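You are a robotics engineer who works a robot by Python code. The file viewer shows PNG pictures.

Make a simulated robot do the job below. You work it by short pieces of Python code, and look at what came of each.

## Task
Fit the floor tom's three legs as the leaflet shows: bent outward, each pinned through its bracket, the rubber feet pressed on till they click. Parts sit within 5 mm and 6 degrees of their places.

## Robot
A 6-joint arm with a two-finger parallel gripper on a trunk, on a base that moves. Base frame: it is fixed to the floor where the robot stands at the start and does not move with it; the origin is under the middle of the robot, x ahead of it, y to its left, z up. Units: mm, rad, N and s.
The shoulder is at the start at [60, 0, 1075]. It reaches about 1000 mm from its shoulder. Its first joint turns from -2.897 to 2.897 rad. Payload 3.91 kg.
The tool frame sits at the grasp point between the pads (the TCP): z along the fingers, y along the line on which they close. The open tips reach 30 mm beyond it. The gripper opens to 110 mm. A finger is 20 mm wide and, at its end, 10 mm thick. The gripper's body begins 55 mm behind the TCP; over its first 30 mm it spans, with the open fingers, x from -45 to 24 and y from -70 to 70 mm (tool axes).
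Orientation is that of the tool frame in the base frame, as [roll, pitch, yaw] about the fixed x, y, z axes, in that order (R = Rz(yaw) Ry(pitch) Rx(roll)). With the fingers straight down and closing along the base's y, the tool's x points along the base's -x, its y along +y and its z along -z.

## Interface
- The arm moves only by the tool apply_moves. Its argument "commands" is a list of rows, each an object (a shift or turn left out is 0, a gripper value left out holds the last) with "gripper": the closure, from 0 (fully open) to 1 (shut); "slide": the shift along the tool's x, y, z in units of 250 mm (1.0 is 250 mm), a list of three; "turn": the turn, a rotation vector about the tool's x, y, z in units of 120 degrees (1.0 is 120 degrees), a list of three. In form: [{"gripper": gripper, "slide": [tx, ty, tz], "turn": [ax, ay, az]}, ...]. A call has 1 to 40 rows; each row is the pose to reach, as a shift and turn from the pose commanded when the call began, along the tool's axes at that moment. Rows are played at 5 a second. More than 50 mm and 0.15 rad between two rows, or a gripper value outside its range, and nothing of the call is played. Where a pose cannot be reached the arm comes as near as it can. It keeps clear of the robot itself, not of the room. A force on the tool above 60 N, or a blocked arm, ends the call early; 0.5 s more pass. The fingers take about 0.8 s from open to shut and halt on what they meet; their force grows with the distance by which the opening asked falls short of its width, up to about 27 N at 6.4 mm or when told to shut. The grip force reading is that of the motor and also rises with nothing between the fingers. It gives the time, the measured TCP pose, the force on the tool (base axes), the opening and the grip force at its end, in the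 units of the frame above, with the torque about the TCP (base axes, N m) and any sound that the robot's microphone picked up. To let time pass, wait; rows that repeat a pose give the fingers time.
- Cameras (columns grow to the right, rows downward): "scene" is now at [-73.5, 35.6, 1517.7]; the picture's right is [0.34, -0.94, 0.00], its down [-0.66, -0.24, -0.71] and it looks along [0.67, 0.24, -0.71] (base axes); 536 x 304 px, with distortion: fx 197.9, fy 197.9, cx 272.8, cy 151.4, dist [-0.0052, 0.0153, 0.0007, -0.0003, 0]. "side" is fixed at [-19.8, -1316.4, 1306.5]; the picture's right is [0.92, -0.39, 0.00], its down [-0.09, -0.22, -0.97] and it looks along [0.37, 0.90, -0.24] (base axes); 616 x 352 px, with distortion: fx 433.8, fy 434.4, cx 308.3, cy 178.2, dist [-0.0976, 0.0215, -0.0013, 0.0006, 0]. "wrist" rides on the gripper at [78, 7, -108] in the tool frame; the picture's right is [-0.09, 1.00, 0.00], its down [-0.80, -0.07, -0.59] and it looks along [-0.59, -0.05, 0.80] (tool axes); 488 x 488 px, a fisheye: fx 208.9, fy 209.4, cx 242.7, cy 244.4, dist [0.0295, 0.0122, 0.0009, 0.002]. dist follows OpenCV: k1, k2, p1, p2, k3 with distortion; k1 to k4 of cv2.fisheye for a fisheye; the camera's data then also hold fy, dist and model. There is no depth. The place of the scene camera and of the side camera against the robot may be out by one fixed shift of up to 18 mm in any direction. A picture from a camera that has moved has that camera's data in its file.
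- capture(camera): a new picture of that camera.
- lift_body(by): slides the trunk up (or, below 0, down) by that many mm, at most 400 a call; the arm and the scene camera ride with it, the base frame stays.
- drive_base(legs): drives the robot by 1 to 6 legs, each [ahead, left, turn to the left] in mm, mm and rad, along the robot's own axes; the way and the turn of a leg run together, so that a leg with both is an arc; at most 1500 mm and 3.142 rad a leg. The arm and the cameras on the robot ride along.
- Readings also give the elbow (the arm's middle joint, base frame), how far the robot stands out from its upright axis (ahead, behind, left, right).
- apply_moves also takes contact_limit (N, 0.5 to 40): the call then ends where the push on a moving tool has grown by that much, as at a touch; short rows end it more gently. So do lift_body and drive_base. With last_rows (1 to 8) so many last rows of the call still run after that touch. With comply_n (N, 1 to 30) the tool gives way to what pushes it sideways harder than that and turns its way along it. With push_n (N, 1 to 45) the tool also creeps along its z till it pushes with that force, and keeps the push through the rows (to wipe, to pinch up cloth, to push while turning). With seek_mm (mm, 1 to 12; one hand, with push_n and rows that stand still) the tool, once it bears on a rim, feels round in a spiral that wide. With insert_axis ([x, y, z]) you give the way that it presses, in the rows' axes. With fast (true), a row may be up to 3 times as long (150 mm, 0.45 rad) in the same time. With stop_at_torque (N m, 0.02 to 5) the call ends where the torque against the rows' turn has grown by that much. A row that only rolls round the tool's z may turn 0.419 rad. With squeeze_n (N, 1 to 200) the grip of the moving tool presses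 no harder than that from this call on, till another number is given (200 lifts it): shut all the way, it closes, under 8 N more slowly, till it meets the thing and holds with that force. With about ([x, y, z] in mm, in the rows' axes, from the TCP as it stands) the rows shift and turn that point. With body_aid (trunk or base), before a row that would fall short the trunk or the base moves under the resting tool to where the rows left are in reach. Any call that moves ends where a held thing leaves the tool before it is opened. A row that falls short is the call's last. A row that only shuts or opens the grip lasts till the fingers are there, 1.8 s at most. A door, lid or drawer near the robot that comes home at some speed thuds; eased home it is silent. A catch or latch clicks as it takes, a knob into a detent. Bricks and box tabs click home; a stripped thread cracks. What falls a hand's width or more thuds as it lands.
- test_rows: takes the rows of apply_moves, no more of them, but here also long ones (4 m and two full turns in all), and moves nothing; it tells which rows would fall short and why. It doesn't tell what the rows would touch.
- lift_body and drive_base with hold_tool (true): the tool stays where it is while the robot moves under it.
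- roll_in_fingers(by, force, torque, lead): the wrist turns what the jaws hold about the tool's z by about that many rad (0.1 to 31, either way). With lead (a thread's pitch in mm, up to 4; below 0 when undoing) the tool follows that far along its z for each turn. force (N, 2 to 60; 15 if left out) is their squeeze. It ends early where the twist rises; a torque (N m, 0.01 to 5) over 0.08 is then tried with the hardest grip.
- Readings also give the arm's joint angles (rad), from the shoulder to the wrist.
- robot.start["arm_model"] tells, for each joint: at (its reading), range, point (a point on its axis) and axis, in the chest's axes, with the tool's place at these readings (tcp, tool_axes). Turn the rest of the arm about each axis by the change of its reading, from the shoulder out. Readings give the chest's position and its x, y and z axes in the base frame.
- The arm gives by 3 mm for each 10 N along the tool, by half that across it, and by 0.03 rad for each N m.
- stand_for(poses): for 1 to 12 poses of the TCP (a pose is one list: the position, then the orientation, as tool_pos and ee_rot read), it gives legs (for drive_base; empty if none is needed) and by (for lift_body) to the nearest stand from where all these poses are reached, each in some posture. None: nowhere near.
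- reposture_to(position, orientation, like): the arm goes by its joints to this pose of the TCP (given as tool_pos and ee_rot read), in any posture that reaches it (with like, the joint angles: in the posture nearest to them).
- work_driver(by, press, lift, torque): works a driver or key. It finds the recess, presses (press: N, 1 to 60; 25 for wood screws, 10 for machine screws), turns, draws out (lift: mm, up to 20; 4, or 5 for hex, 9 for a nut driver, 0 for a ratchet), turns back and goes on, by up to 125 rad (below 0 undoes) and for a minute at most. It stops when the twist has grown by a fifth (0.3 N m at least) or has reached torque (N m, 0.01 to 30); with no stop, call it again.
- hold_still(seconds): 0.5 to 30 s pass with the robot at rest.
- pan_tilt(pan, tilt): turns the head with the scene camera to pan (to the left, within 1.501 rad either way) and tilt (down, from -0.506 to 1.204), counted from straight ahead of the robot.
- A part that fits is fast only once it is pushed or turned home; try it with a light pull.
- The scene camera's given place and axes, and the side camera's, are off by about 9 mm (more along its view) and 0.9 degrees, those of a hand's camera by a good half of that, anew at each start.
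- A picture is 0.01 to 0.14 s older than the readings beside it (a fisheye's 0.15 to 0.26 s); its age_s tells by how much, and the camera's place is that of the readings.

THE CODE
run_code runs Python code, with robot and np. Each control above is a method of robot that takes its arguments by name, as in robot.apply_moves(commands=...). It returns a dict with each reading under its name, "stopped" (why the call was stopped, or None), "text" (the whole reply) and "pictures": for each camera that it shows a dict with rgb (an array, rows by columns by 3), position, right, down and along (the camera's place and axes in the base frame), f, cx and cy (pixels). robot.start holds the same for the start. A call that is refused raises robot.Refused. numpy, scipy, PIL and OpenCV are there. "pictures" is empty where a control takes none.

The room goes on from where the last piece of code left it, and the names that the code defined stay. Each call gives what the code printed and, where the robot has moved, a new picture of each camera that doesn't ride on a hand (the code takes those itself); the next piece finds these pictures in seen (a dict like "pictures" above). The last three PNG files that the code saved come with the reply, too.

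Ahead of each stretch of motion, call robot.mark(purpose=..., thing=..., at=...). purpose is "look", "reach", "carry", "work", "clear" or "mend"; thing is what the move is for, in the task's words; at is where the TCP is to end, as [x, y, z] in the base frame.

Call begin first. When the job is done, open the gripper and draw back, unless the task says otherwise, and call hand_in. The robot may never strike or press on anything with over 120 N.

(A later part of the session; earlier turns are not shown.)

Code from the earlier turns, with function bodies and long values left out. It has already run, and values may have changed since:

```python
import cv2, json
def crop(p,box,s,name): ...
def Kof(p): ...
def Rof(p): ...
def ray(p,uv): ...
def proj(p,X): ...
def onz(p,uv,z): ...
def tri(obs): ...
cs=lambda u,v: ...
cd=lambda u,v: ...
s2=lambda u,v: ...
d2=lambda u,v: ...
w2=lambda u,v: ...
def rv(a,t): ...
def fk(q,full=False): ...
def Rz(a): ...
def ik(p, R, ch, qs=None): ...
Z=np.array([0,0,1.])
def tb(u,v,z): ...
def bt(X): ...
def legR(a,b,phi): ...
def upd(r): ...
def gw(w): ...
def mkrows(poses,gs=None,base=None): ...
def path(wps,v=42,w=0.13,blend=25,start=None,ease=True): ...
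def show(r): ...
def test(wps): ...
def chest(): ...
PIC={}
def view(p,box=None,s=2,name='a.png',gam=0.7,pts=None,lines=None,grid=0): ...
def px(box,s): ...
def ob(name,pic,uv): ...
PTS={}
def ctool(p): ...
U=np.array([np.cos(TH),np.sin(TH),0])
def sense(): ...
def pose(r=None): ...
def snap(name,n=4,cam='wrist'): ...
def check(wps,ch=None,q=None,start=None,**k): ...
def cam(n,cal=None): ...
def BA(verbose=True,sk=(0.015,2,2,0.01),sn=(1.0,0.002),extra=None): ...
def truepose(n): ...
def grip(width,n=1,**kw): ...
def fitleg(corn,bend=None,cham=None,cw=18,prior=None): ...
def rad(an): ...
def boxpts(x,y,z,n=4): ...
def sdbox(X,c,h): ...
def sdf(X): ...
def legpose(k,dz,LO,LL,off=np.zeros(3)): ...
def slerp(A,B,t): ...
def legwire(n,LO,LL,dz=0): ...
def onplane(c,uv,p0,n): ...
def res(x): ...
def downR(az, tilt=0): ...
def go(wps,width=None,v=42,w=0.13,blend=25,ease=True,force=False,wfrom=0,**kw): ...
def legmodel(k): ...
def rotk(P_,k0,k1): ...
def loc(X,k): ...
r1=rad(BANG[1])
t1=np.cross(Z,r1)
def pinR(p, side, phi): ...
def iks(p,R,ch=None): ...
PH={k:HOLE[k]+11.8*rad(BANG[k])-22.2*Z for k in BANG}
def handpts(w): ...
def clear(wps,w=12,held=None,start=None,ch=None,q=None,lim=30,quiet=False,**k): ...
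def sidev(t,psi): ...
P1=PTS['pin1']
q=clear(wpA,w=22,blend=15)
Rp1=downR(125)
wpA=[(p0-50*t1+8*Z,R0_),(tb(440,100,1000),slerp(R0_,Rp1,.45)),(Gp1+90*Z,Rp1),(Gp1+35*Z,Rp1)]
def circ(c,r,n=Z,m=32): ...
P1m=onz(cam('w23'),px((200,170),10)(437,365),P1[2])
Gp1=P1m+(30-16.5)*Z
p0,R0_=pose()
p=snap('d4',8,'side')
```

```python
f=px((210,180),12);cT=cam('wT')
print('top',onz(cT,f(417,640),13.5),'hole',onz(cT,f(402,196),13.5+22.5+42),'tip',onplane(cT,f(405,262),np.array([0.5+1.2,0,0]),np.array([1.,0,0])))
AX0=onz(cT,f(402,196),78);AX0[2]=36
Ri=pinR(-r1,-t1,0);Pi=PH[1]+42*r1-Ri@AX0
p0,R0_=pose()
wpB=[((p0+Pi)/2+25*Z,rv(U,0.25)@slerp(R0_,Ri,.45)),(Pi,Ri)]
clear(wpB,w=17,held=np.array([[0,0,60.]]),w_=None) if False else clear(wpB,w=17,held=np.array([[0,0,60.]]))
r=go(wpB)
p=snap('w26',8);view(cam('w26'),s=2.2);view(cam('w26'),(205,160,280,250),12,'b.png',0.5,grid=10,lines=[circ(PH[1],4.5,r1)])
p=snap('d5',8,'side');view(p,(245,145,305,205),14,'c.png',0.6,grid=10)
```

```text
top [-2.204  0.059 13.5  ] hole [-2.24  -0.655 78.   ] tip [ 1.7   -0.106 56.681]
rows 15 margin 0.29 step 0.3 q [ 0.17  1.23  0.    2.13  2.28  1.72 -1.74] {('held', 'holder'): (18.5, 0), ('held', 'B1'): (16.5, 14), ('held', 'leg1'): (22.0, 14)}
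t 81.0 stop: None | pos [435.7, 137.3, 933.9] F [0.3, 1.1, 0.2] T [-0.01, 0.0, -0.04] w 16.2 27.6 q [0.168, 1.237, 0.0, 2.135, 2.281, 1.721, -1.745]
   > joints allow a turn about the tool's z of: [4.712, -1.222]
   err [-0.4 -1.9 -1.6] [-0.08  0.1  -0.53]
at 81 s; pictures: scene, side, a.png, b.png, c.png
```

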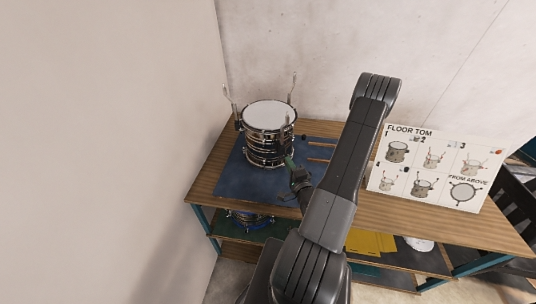

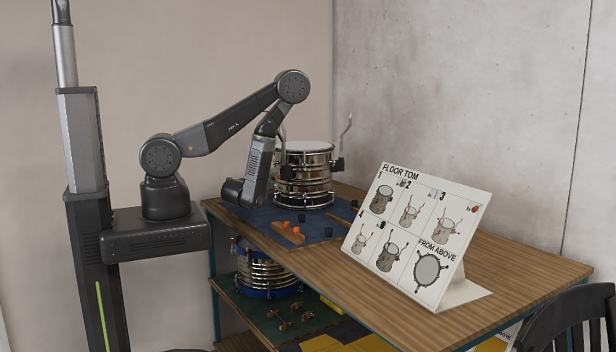

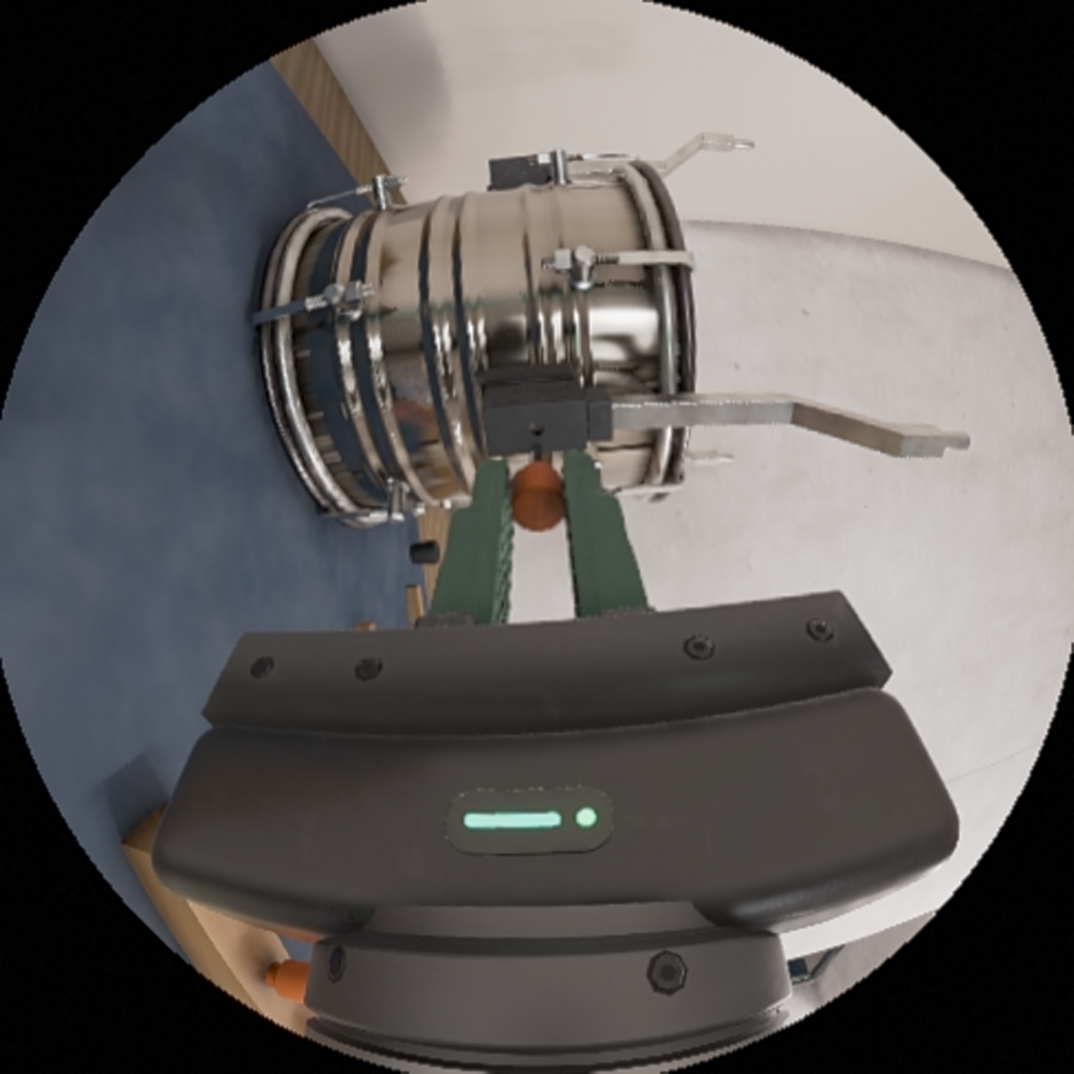

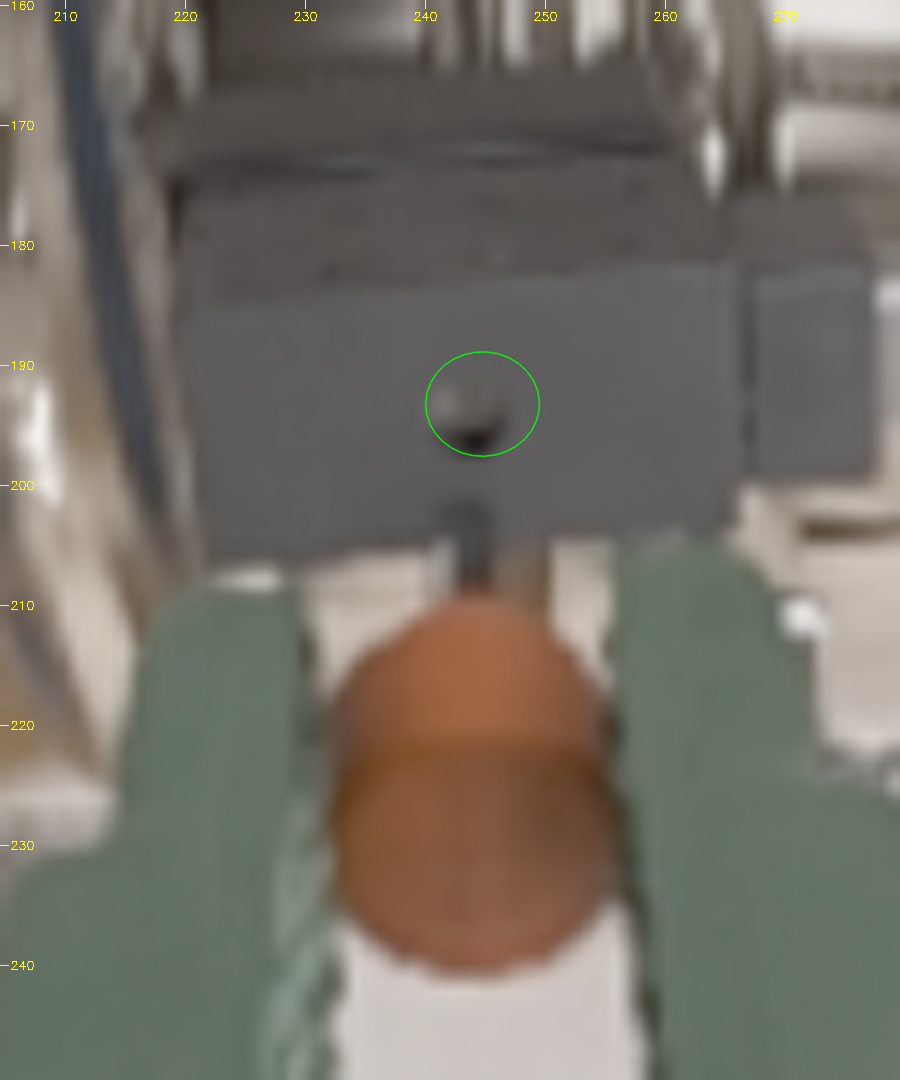

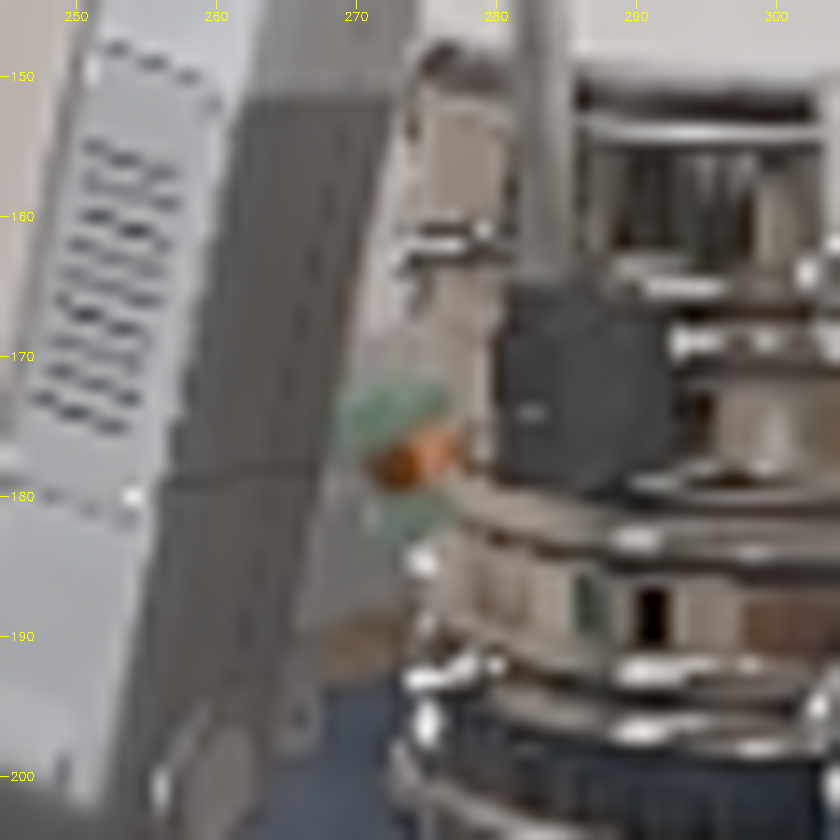

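```python
f=px((205,160),12)
for z in (78,80,82):
    Y=onz(cT,[f(182,305),f(742,256),f(738,533),f(205,570)],z);print(z,onz(cT,f(467,419),z),np.linalg.norm(Y-np.roll(Y,1,0),axis=1))
h=onz(cT,f(467,419),80);p0,R0_=pose();print((PH[1]-p0)@R0_)
d=R0_@np.array([h[0]-(-1.9),h[1]-(-0.4),0]);zt=R0_[:,2]
robot.mark(purpose='work',thing='first pin',at=(p0+d+44*zt).tolist())
r=go([(p0+d+10*zt,R0_),(p0+d+47*zt,R0_)],v=4,blend=0,contact_limit=6)
print((pose()[0]-p0)@R0_)
p=snap('w27',6);view(cam('w27'),(195,160,295,260),10,'b.png',0.5,grid=10)
p=snap('d6',8,'side');view(p,(245,145,305,205),14,'c.png',0.6,grid=10)
```

```text
78 [-0.828 -0.122 78.   ] [22.939 43.185 23.623 43.331]
80 [-1.659 -0.194 80.   ] [23.186 43.65  23.877 43.797]
82 [-2.49  -0.267 82.   ] [23.433 44.115 24.132 44.264]
[-0.28   1.135 79.479]
t 84.5 stop: stopped in row 14: the force on the tool changed by as much as was asked; the commanded pose now lies on the row's line, as far along as the tool got | pos [470.0, 163.9, 935.4] F [1.0, -2.6, 0.4] T [0.02, -0.03, -0.08] w 16.2 26.9 q [0.052, 1.185, 0.0, 2.066, 2.412, 1.653, -1.644]
   > joints allow a turn about the tool's z of: [4.538, -1.222]
   > stopped in row 14: the force on the tool changed by as much as was asked; the commanded pose now lies on the row's line, as far along as the tool got
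   err [-2.1  0.4  1.1] [ 0.09 -0.02 -0.25]
[ 1.911  1.258 45.632]
at 84 s; pictures: scene, side, b.png, c.png
```

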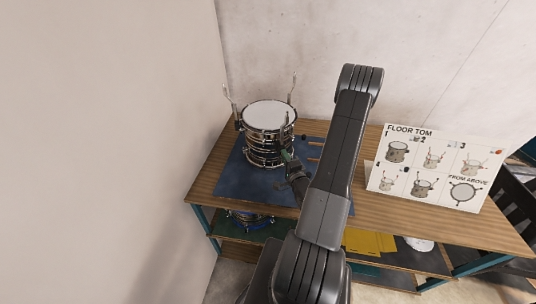

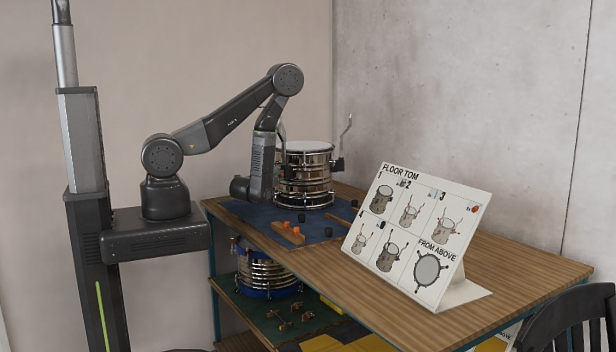

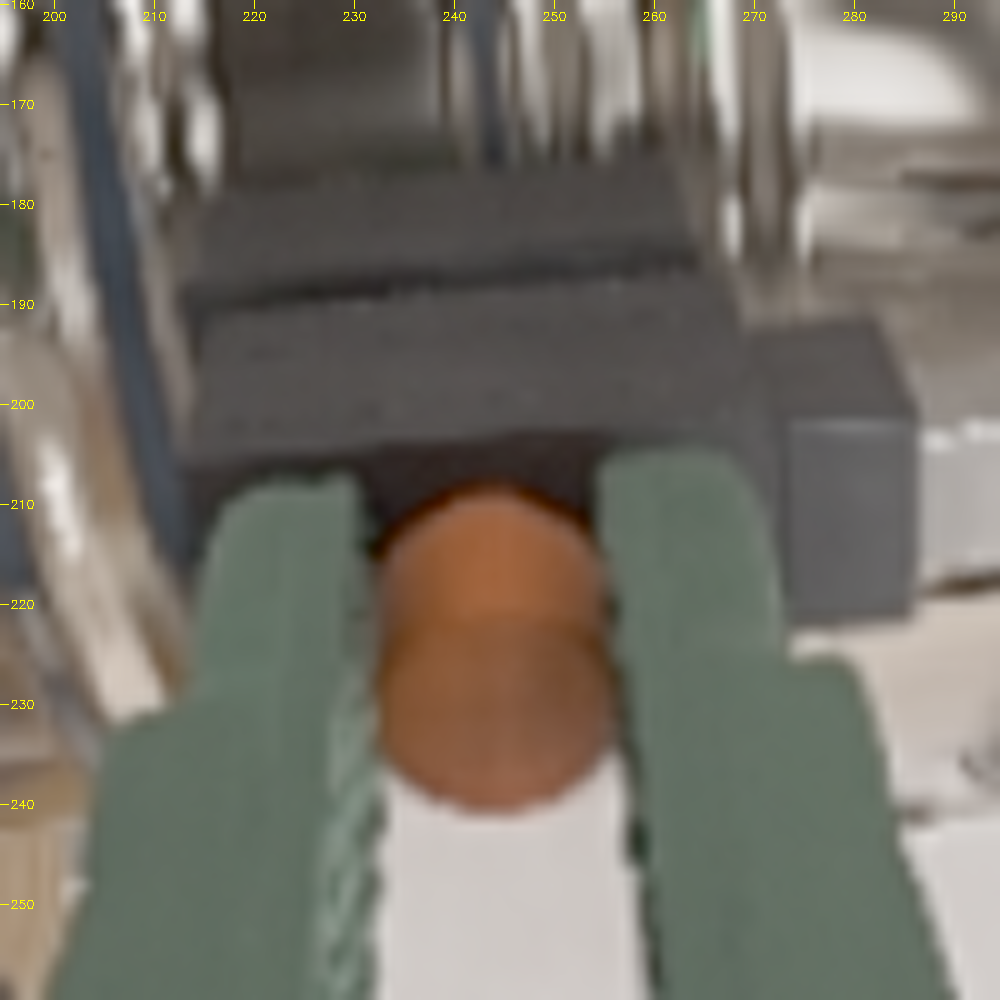

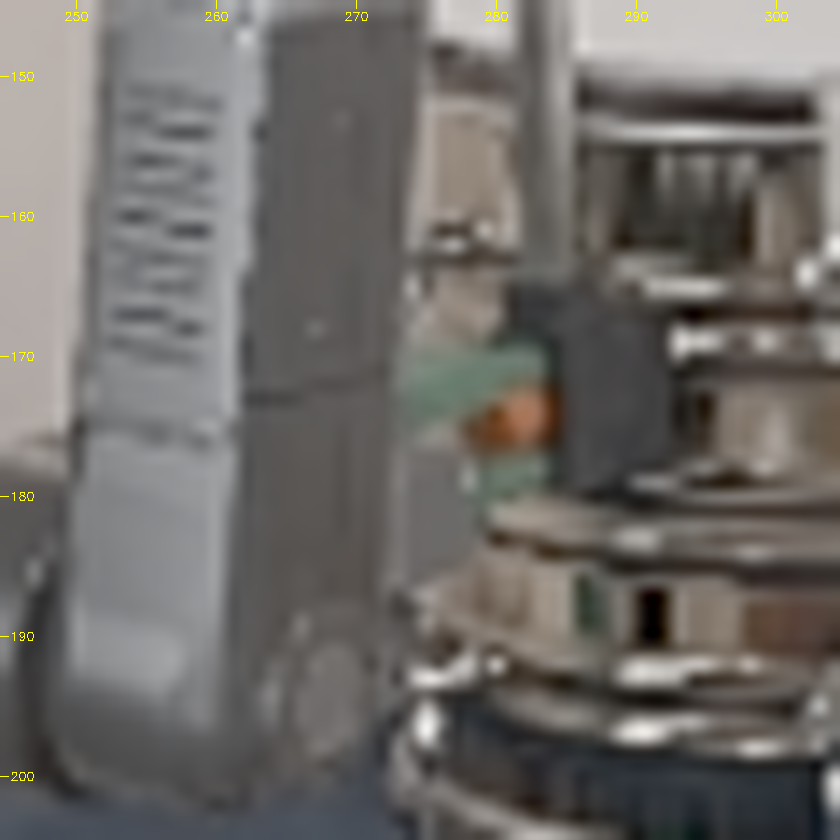

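```python
f=px((195,160),10);print(onplane(cT,f(470,440),np.array([10.5,0,0]),np.array([1.,0,0])))
def rel(ds,**kw):
    # rows as base-frame shifts from the commanded pose
    R=pose()[1];r=upd(robot.apply_moves(commands=[dict(slide=(R.T@np.array(d)/250).tolist()) for d in ds],**kw));sense();show(r);return r
pa_=pose()[0]
r=rel([1.5*zt,3*zt,4.5*zt],contact_limit=12);print((pose()[0]-pa_)@R0_)
p=snap('w28',6);view(cam('w28'),(195,160,295,260),10,'a.png',0.5,grid=10)
```

```text
[10.5   -0.614 33.727]
t 85.3 stop: None | pos [470.2, 163.9, 935.6] F [-6.6, -11.3, 0.5] T [0.0, -0.04, -0.13] w 16.2 26.4 q [0.051, 1.183, 0.0, 2.061, 2.409, 1.648, -1.639]
   > joints allow a turn about the tool's z of: [4.538, -1.222]
[-1.104 -0.956 -1.959]
at 85 s; pictures: scene, side, a.png
```

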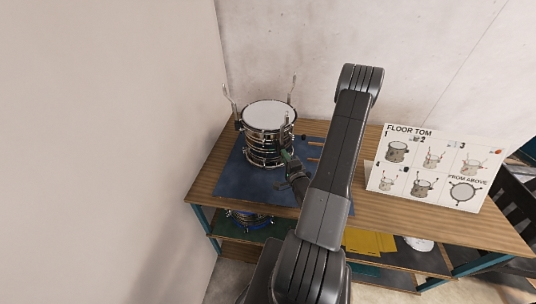

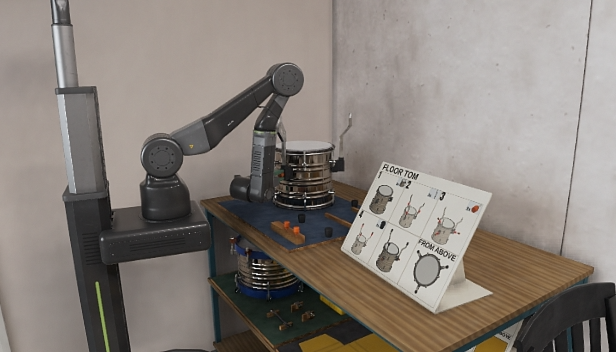

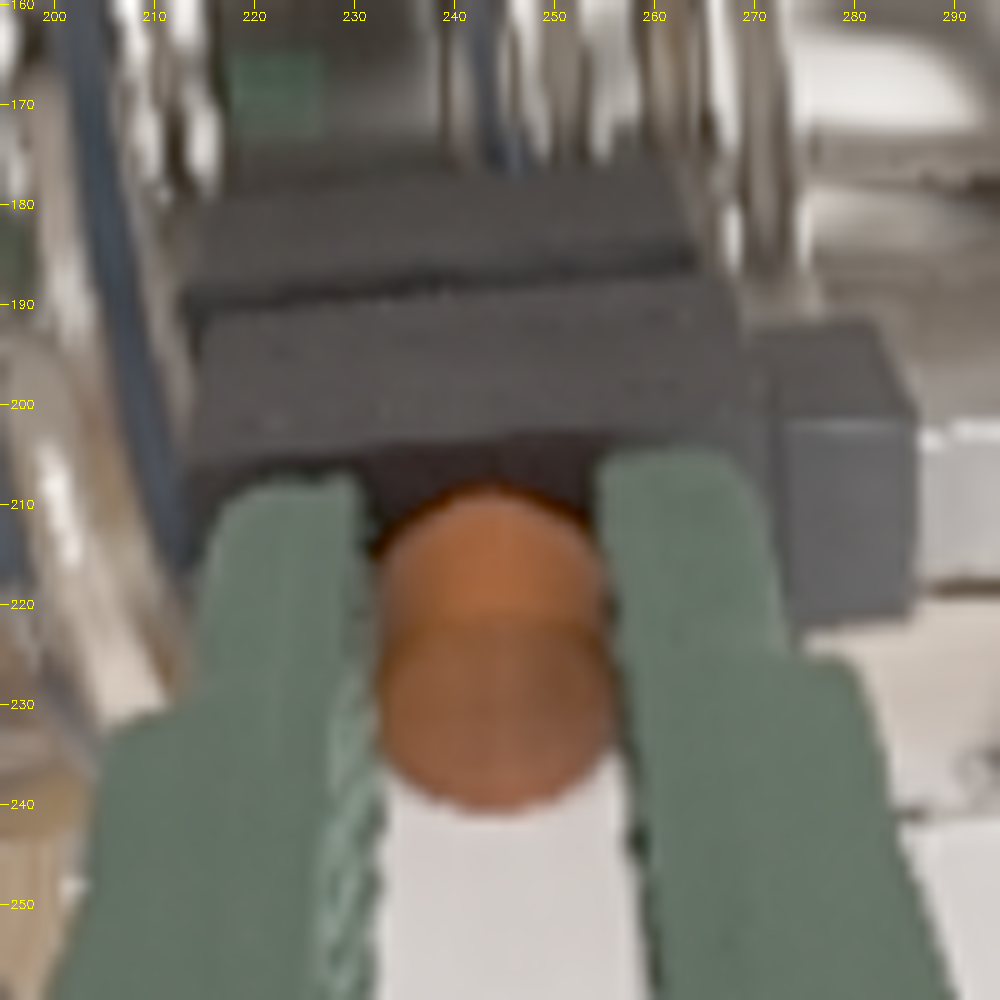

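```python
r=rel([-3*zt,-5.5*zt,-5.5*zt,-5.5*zt]);print(np.array(r['wrist_force'])@R0_)
p=snap('w29',6);view(cam('w29'),(195,160,295,260),10,'a.png',0.5,grid=10)
def shift(a,b,box):
    A=PIC[a]['av'].mean(2)[box[1]:box[3],box[0]:box[2]].astype(np.float32);B=PIC[b]['av'].mean(2)[box[1]:box[3],box[0]:box[2]].astype(np.float32)
    M=np.eye(2,3,dtype=np.float32);cc,M=cv2.findTransformECC(A,B,M,cv2.MOTION_TRANSLATION,(3,100,1e-6),None,1);return M[:,2],cc
print(shift('w28','w29',(380,190,470,250)),shift('w27','w28',(380,190,470,250)))
view(cam('w29'),s=2.2,name='b.png')
```

```text
t 86.2 stop: None | pos [470.0, 163.8, 935.0] F [2.6, -2.3, -0.9] T [-0.02, -0.03, -0.11] w 16.2 26.9 q [0.056, 1.185, 0.0, 2.065, 2.403, 1.651, -1.644]
   > mean force: [2.23, -2.16, 0.49]
   > joints allow a turn about the tool's z of: [4.538, -1.222]
[-3.422 -0.898  0.583]
(array([0.203, 0.041], dtype=float32), 0.9937649077975427) (array([-1.012, -1.273], dtype=float32), 0.9815362675211787)
at 86 s; pictures: scene, side, a.png, b.png
```

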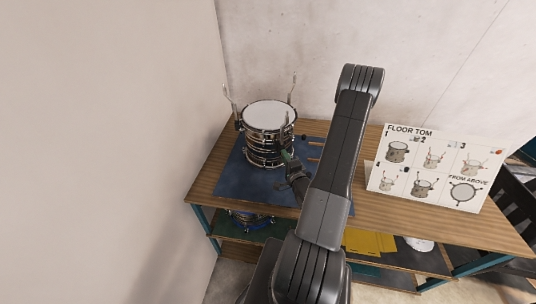

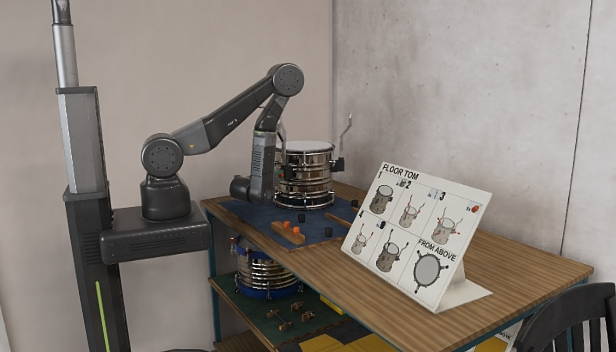

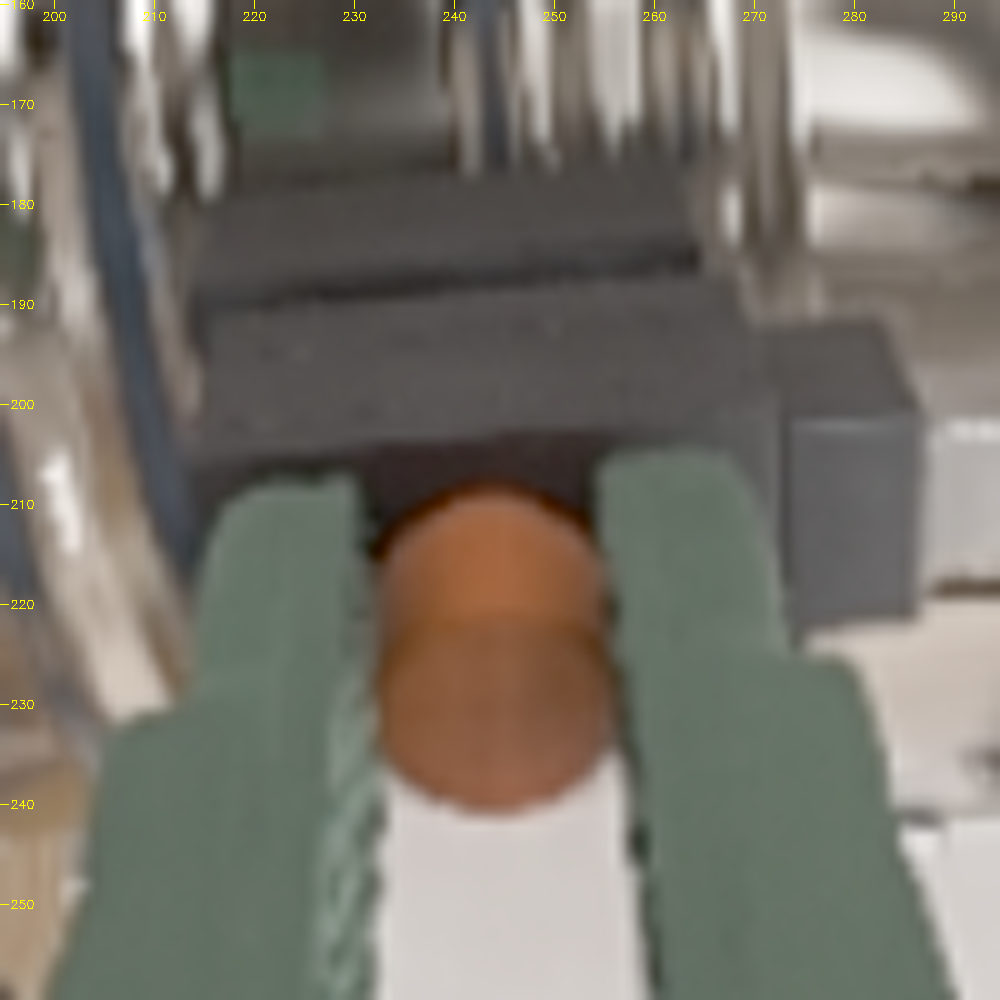

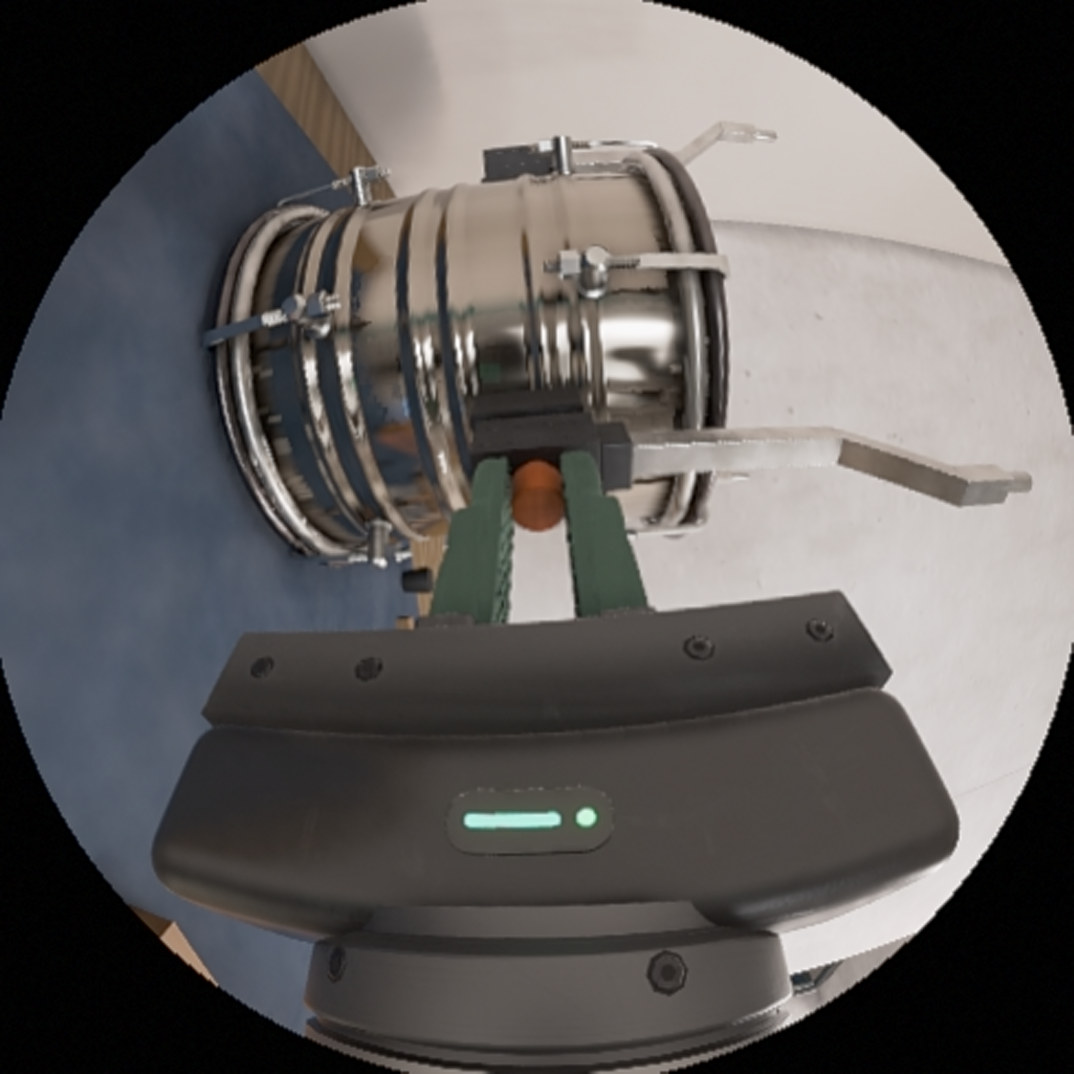

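```python
r=rel([-1.5*zt]*3);print(np.array(r['wrist_force'])@R0_, np.array(r['mean force'])@R0_)
p=snap('w30',6);view(cam('w30'),(195,160,295,260),10,'a.png',0.5,grid=10)
print(shift('w29','w30',(380,190,470,250)),shift('w29','w30',(90,90,170,200)))
```

```text
t 86.9 stop: None | pos [469.6, 161.2, 934.6] F [1.8, -1.4, 0.5] T [0.02, -0.03, -0.06] w 16.2 26.7 q [0.061, 1.185, 0.0, 2.068, 2.396, 1.653, -1.646]
   > mean force: [1.33, -1.07, 0.18]
   > joints allow a turn about the tool's z of: [4.538, -1.222]
[-2.22   0.501  0.522] [-1.668  0.181  0.364]
(array([-1.458, -1.075], dtype=float32), 0.9780494632486579) (array([ 0.696, -0.268], dtype=float32), 0.9744968387261543)
at 87 s; pictures: scene, side, a.png
```

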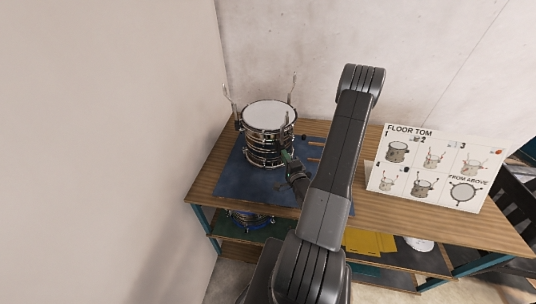

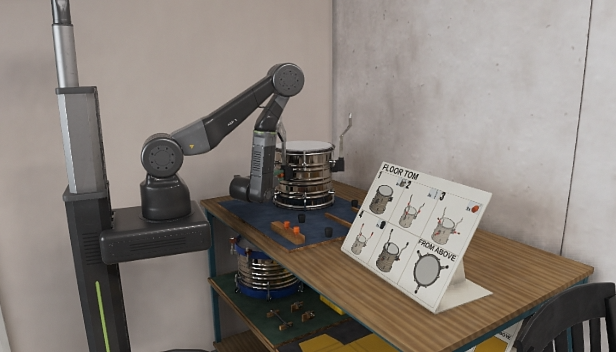

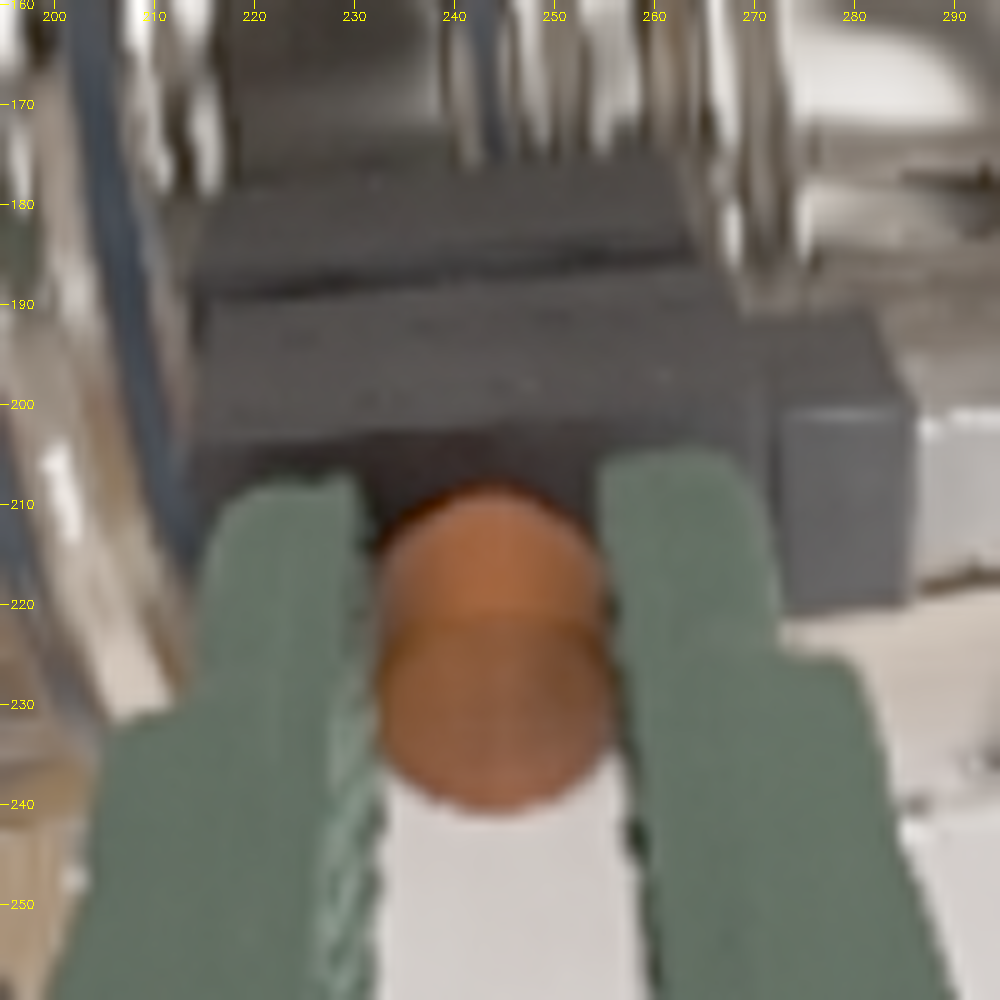

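```python
dx=-0.35*R0_[:,0]
r=rel([dx+k*zt for k in (2,4,6,8,9.5,9.5,9.5)],contact_limit=26);print(np.array(r['wrist_force'])@R0_)
p=snap('w31',6);view(cam('w31'),(195,160,295,260),10,'a.png',0.5,grid=10)
print(shift('w28','w31',(380,190,470,250)),shift('w28','w31',(90,90,170,200)),shift('w28','w31',(205,170,290,204)))
p=snap('d7',8,'side');print(shift('d6','d7',(300,105,360,205)))
```

```text
t 88.5 stop: None | pos [470.7, 162.4, 935.6] F [-10.8, -11.4, 0.5] T [0.0, 0.0, -0.08] w 16.2 27.1 q [0.051, 1.185, 0.0, 2.059, 2.407, 1.646, -1.635]
   > mean force: [-9.9, -12.31, 0.34]
   > joints allow a turn about the tool's z of: [4.538, -1.222]
[ -2.099   0.464 -15.564]
(array([ 0.424, -0.284], dtype=float32), 0.9628889414276931) (array([0.346, 0.252], dtype=float32), 0.9764489934777444) (array([0.287, 0.051], dtype=float32), 0.9519285988605776)
(array([ 0.015, -0.009], dtype=float32), 0.9966412969169336)
at 89 s; pictures: scene, side, a.png
```

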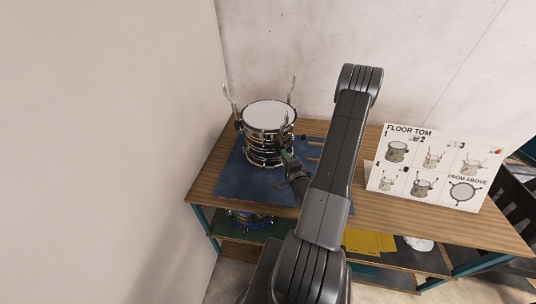

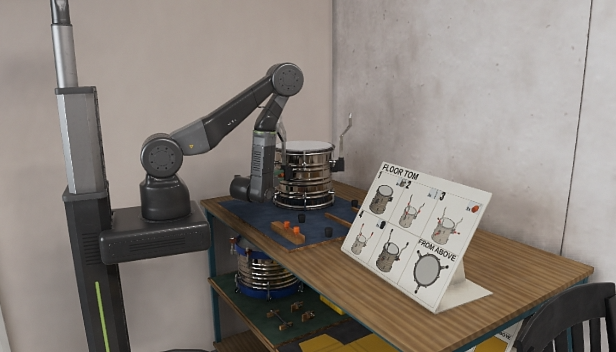

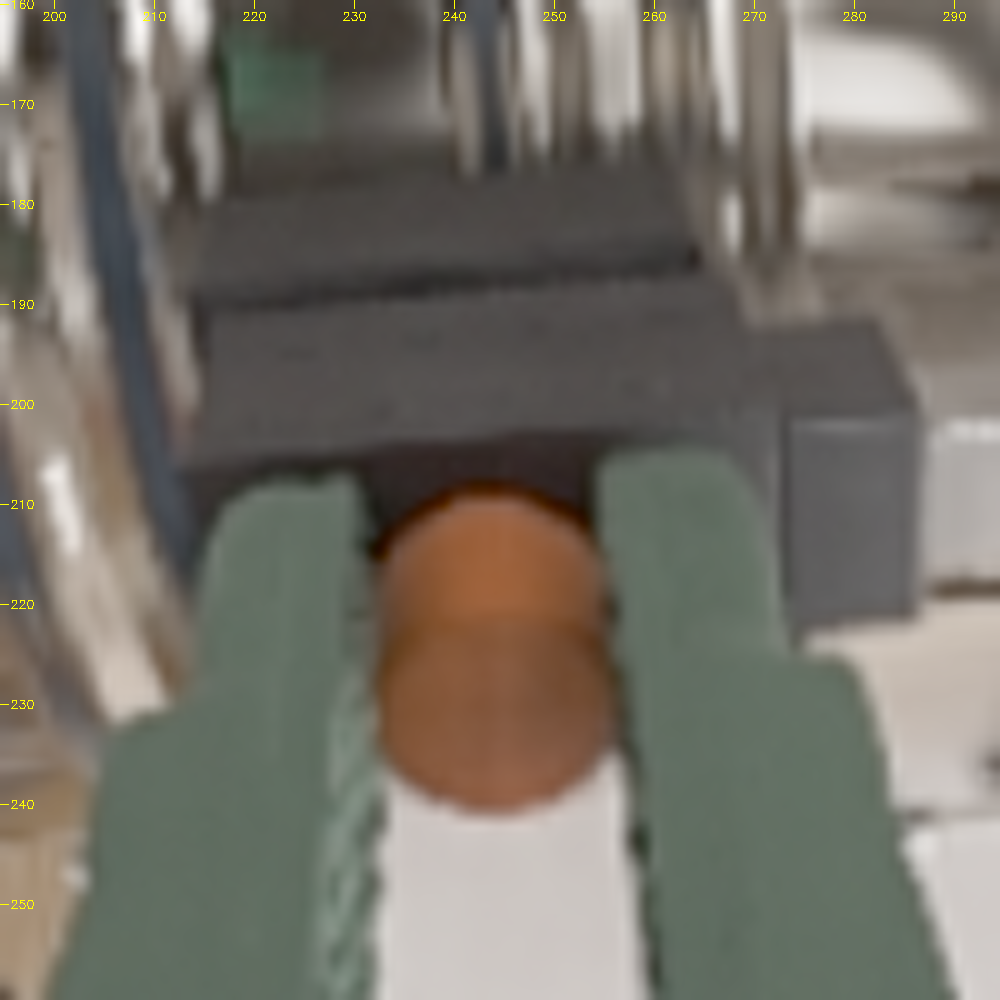

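```python
r=rel([k*zt for k in (2,3.8,3.8,3.8)]);print(np.array(r['mean force'])@R0_)
p=snap('w32',6);view(cam('w32'),(195,160,295,260),10,'a.png',0.5,grid=10)
print(shift('w31','w32',(380,190,470,250)),shift('w31','w32',(90,90,170,200)),shift('w31','w32',(205,170,290,204)))
p=snap('d8',8,'side');print(shift('d6','d8',(300,105,360,205)))
```

```text
t 89.4 stop: None | pos [474.4, 168.2, 935.1] F [-11.1, -7.5, 1.3] T [0.01, -0.02, 0.01] w 16.2 26.4 q [0.04, 1.183, 0.0, 2.049, 2.412, 1.642, -1.627]
   > mean force: [-10.7, -8.11, 0.41]
   > joints allow a turn about the tool's z of: [4.538, -1.396]
[  0.4     0.379 -13.421]
(array([-0.828, -0.704], dtype=float32), 0.9954481672805827) (array([-0.575,  0.972], dtype=float32), 0.9739111251619228) (array([-0.868,  0.637], dtype=float32), 0.966943282806752)
(array([ 0.336, -0.329], dtype=float32), 0.9590066610291463)
at 89 s; pictures: scene, side, a.png
```

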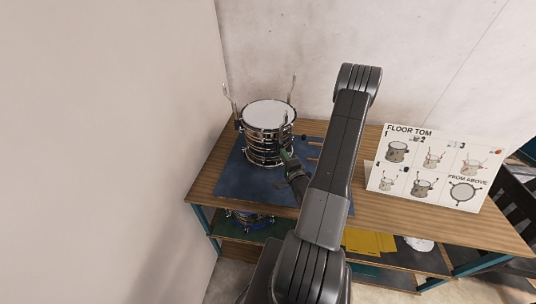

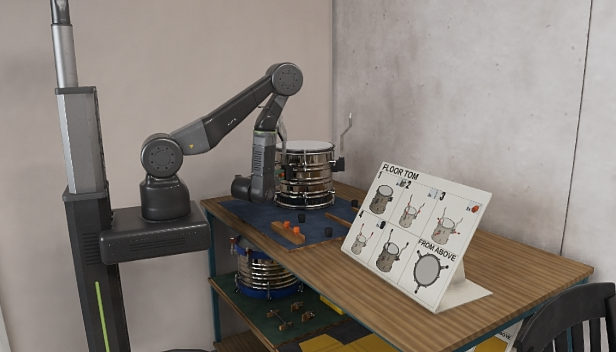

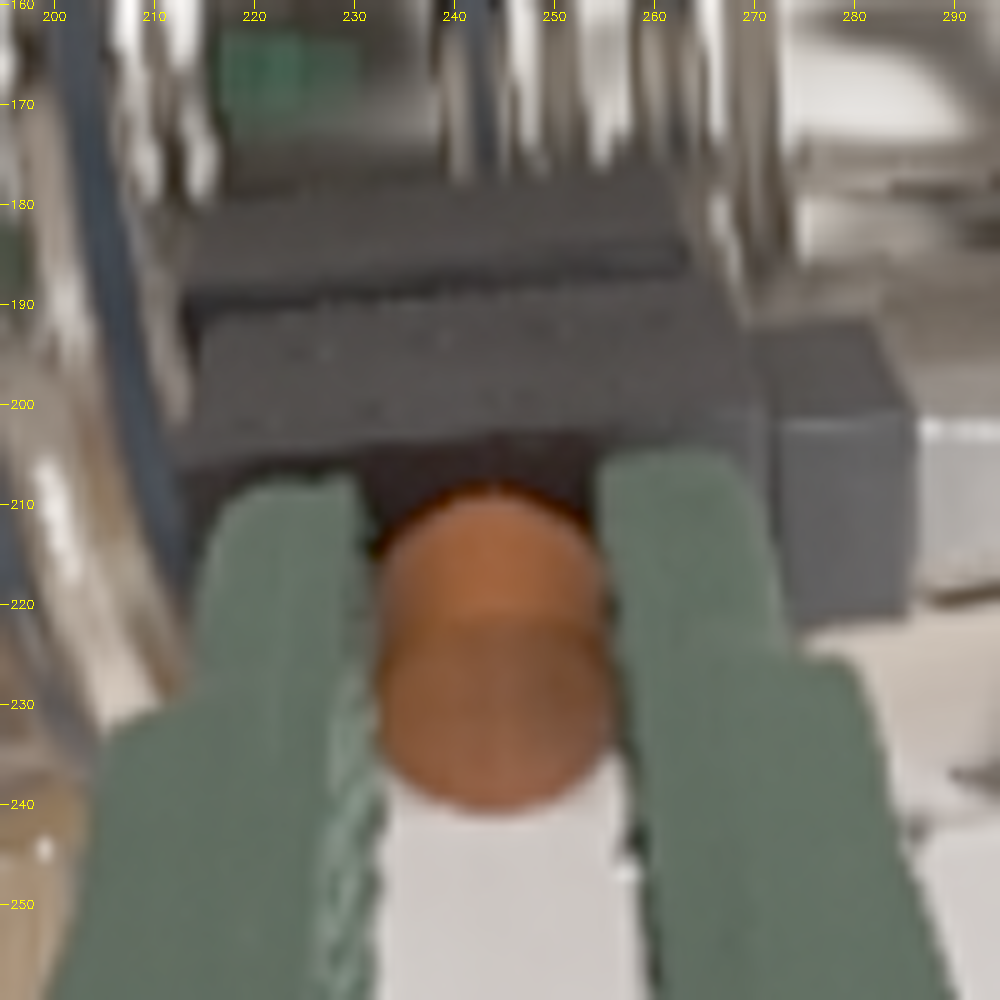

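```python
robot.mark(purpose='clear',thing='first pin',at=(pose()[0]-40*zt).tolist())
r=rel([-1.7*zt,-3.4*zt]);print(np.array(r['wrist_force'])@R0_)
grip(36)
p=snap('w33',6);view(cam('w33'),(195,160,295,260),10,'a.png',0.5,grid=10)
p=snap('d9',8,'side');print(shift('d6','d9',(325,105,360,180)),shift('d6','d9',(295,185,340,212)))
p=snap('s3',6,'scene');view(p,(215,60,315,180),10,'b.png',0.6,grid=10)
print(shift('s2','s3',(232,95,275,135)),shift('s2','s3',(240,145,272,172)))
print(bt(PIC['w33']['tool'][0]),[bt(PIC[n]['tool'][0]) for n in('w27','w28','w29','w31','w32')])
```

```text
t 90.0 stop: None | pos [474.5, 168.1, 935.0] F [-6.0, -2.1, 0.1] T [0.0, 0.0, 0.06] w 16.2 27.7 q [0.042, 1.183, 0.0, 2.049, 2.409, 1.642, -1.627]
   > joints allow a turn about the tool's z of: [4.538, -1.222]
[ 2.13   0.086 -5.99 ]
t 91.7 stop: None | pos [475.1, 166.8, 934.5] F [-0.2, 0.3, -0.5] T [-0.01, 0.03, -0.01] w 36.3 0.0 q [0.045, 1.183, 0.0, 2.051, 2.41, 1.644, -1.63]
   > mean force: [-0.05, 0.08, -0.22]
   > joints allow a turn about the tool's z of: [4.538, -1.222]
(array([ 0.358, -0.183], dtype=float32), 0.9458572177468476) (array([ 0.485, -0.399], dtype=float32), 0.823194819688847)
Traceback (most recent call last):
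  File "code52", line 8, in <module>
    print(shift('s2','s3',(232,95,275,135)),shift('s2','s3',(240,145,272,172)))
                                            ~~~~~^^^^^^^^^^^^^^^^^^^^^^^^^^^^^
  File "code48", line 6, in shift
    M=np.eye(2,3,dtype=np.float32);cc,M=cv2.findTransformECC(A,B,M,cv2.MOTION_TRANSLATION,(3,100,1e-6),None,1);return M[:,2],cc
                                        ~~~~~~~~~~~~~~~~~~~~^^^^^^^^^^^^^^^^^^^^^^^^^^^^^^^^^^^^^^^^^^^^^^^^^^
cv2.error: OpenCV(4.12.0) /io/opencv/modules/video/src/ecc.cpp:589: error: (-7:Iterations do not converge) The algorithm stopped before its convergence. The correlation is going to be minimized. Images may be uncorrelated or non-overlapped in function 'findTransformECC'
at 92 s; pictures: scene, side, a.png, b.png
```

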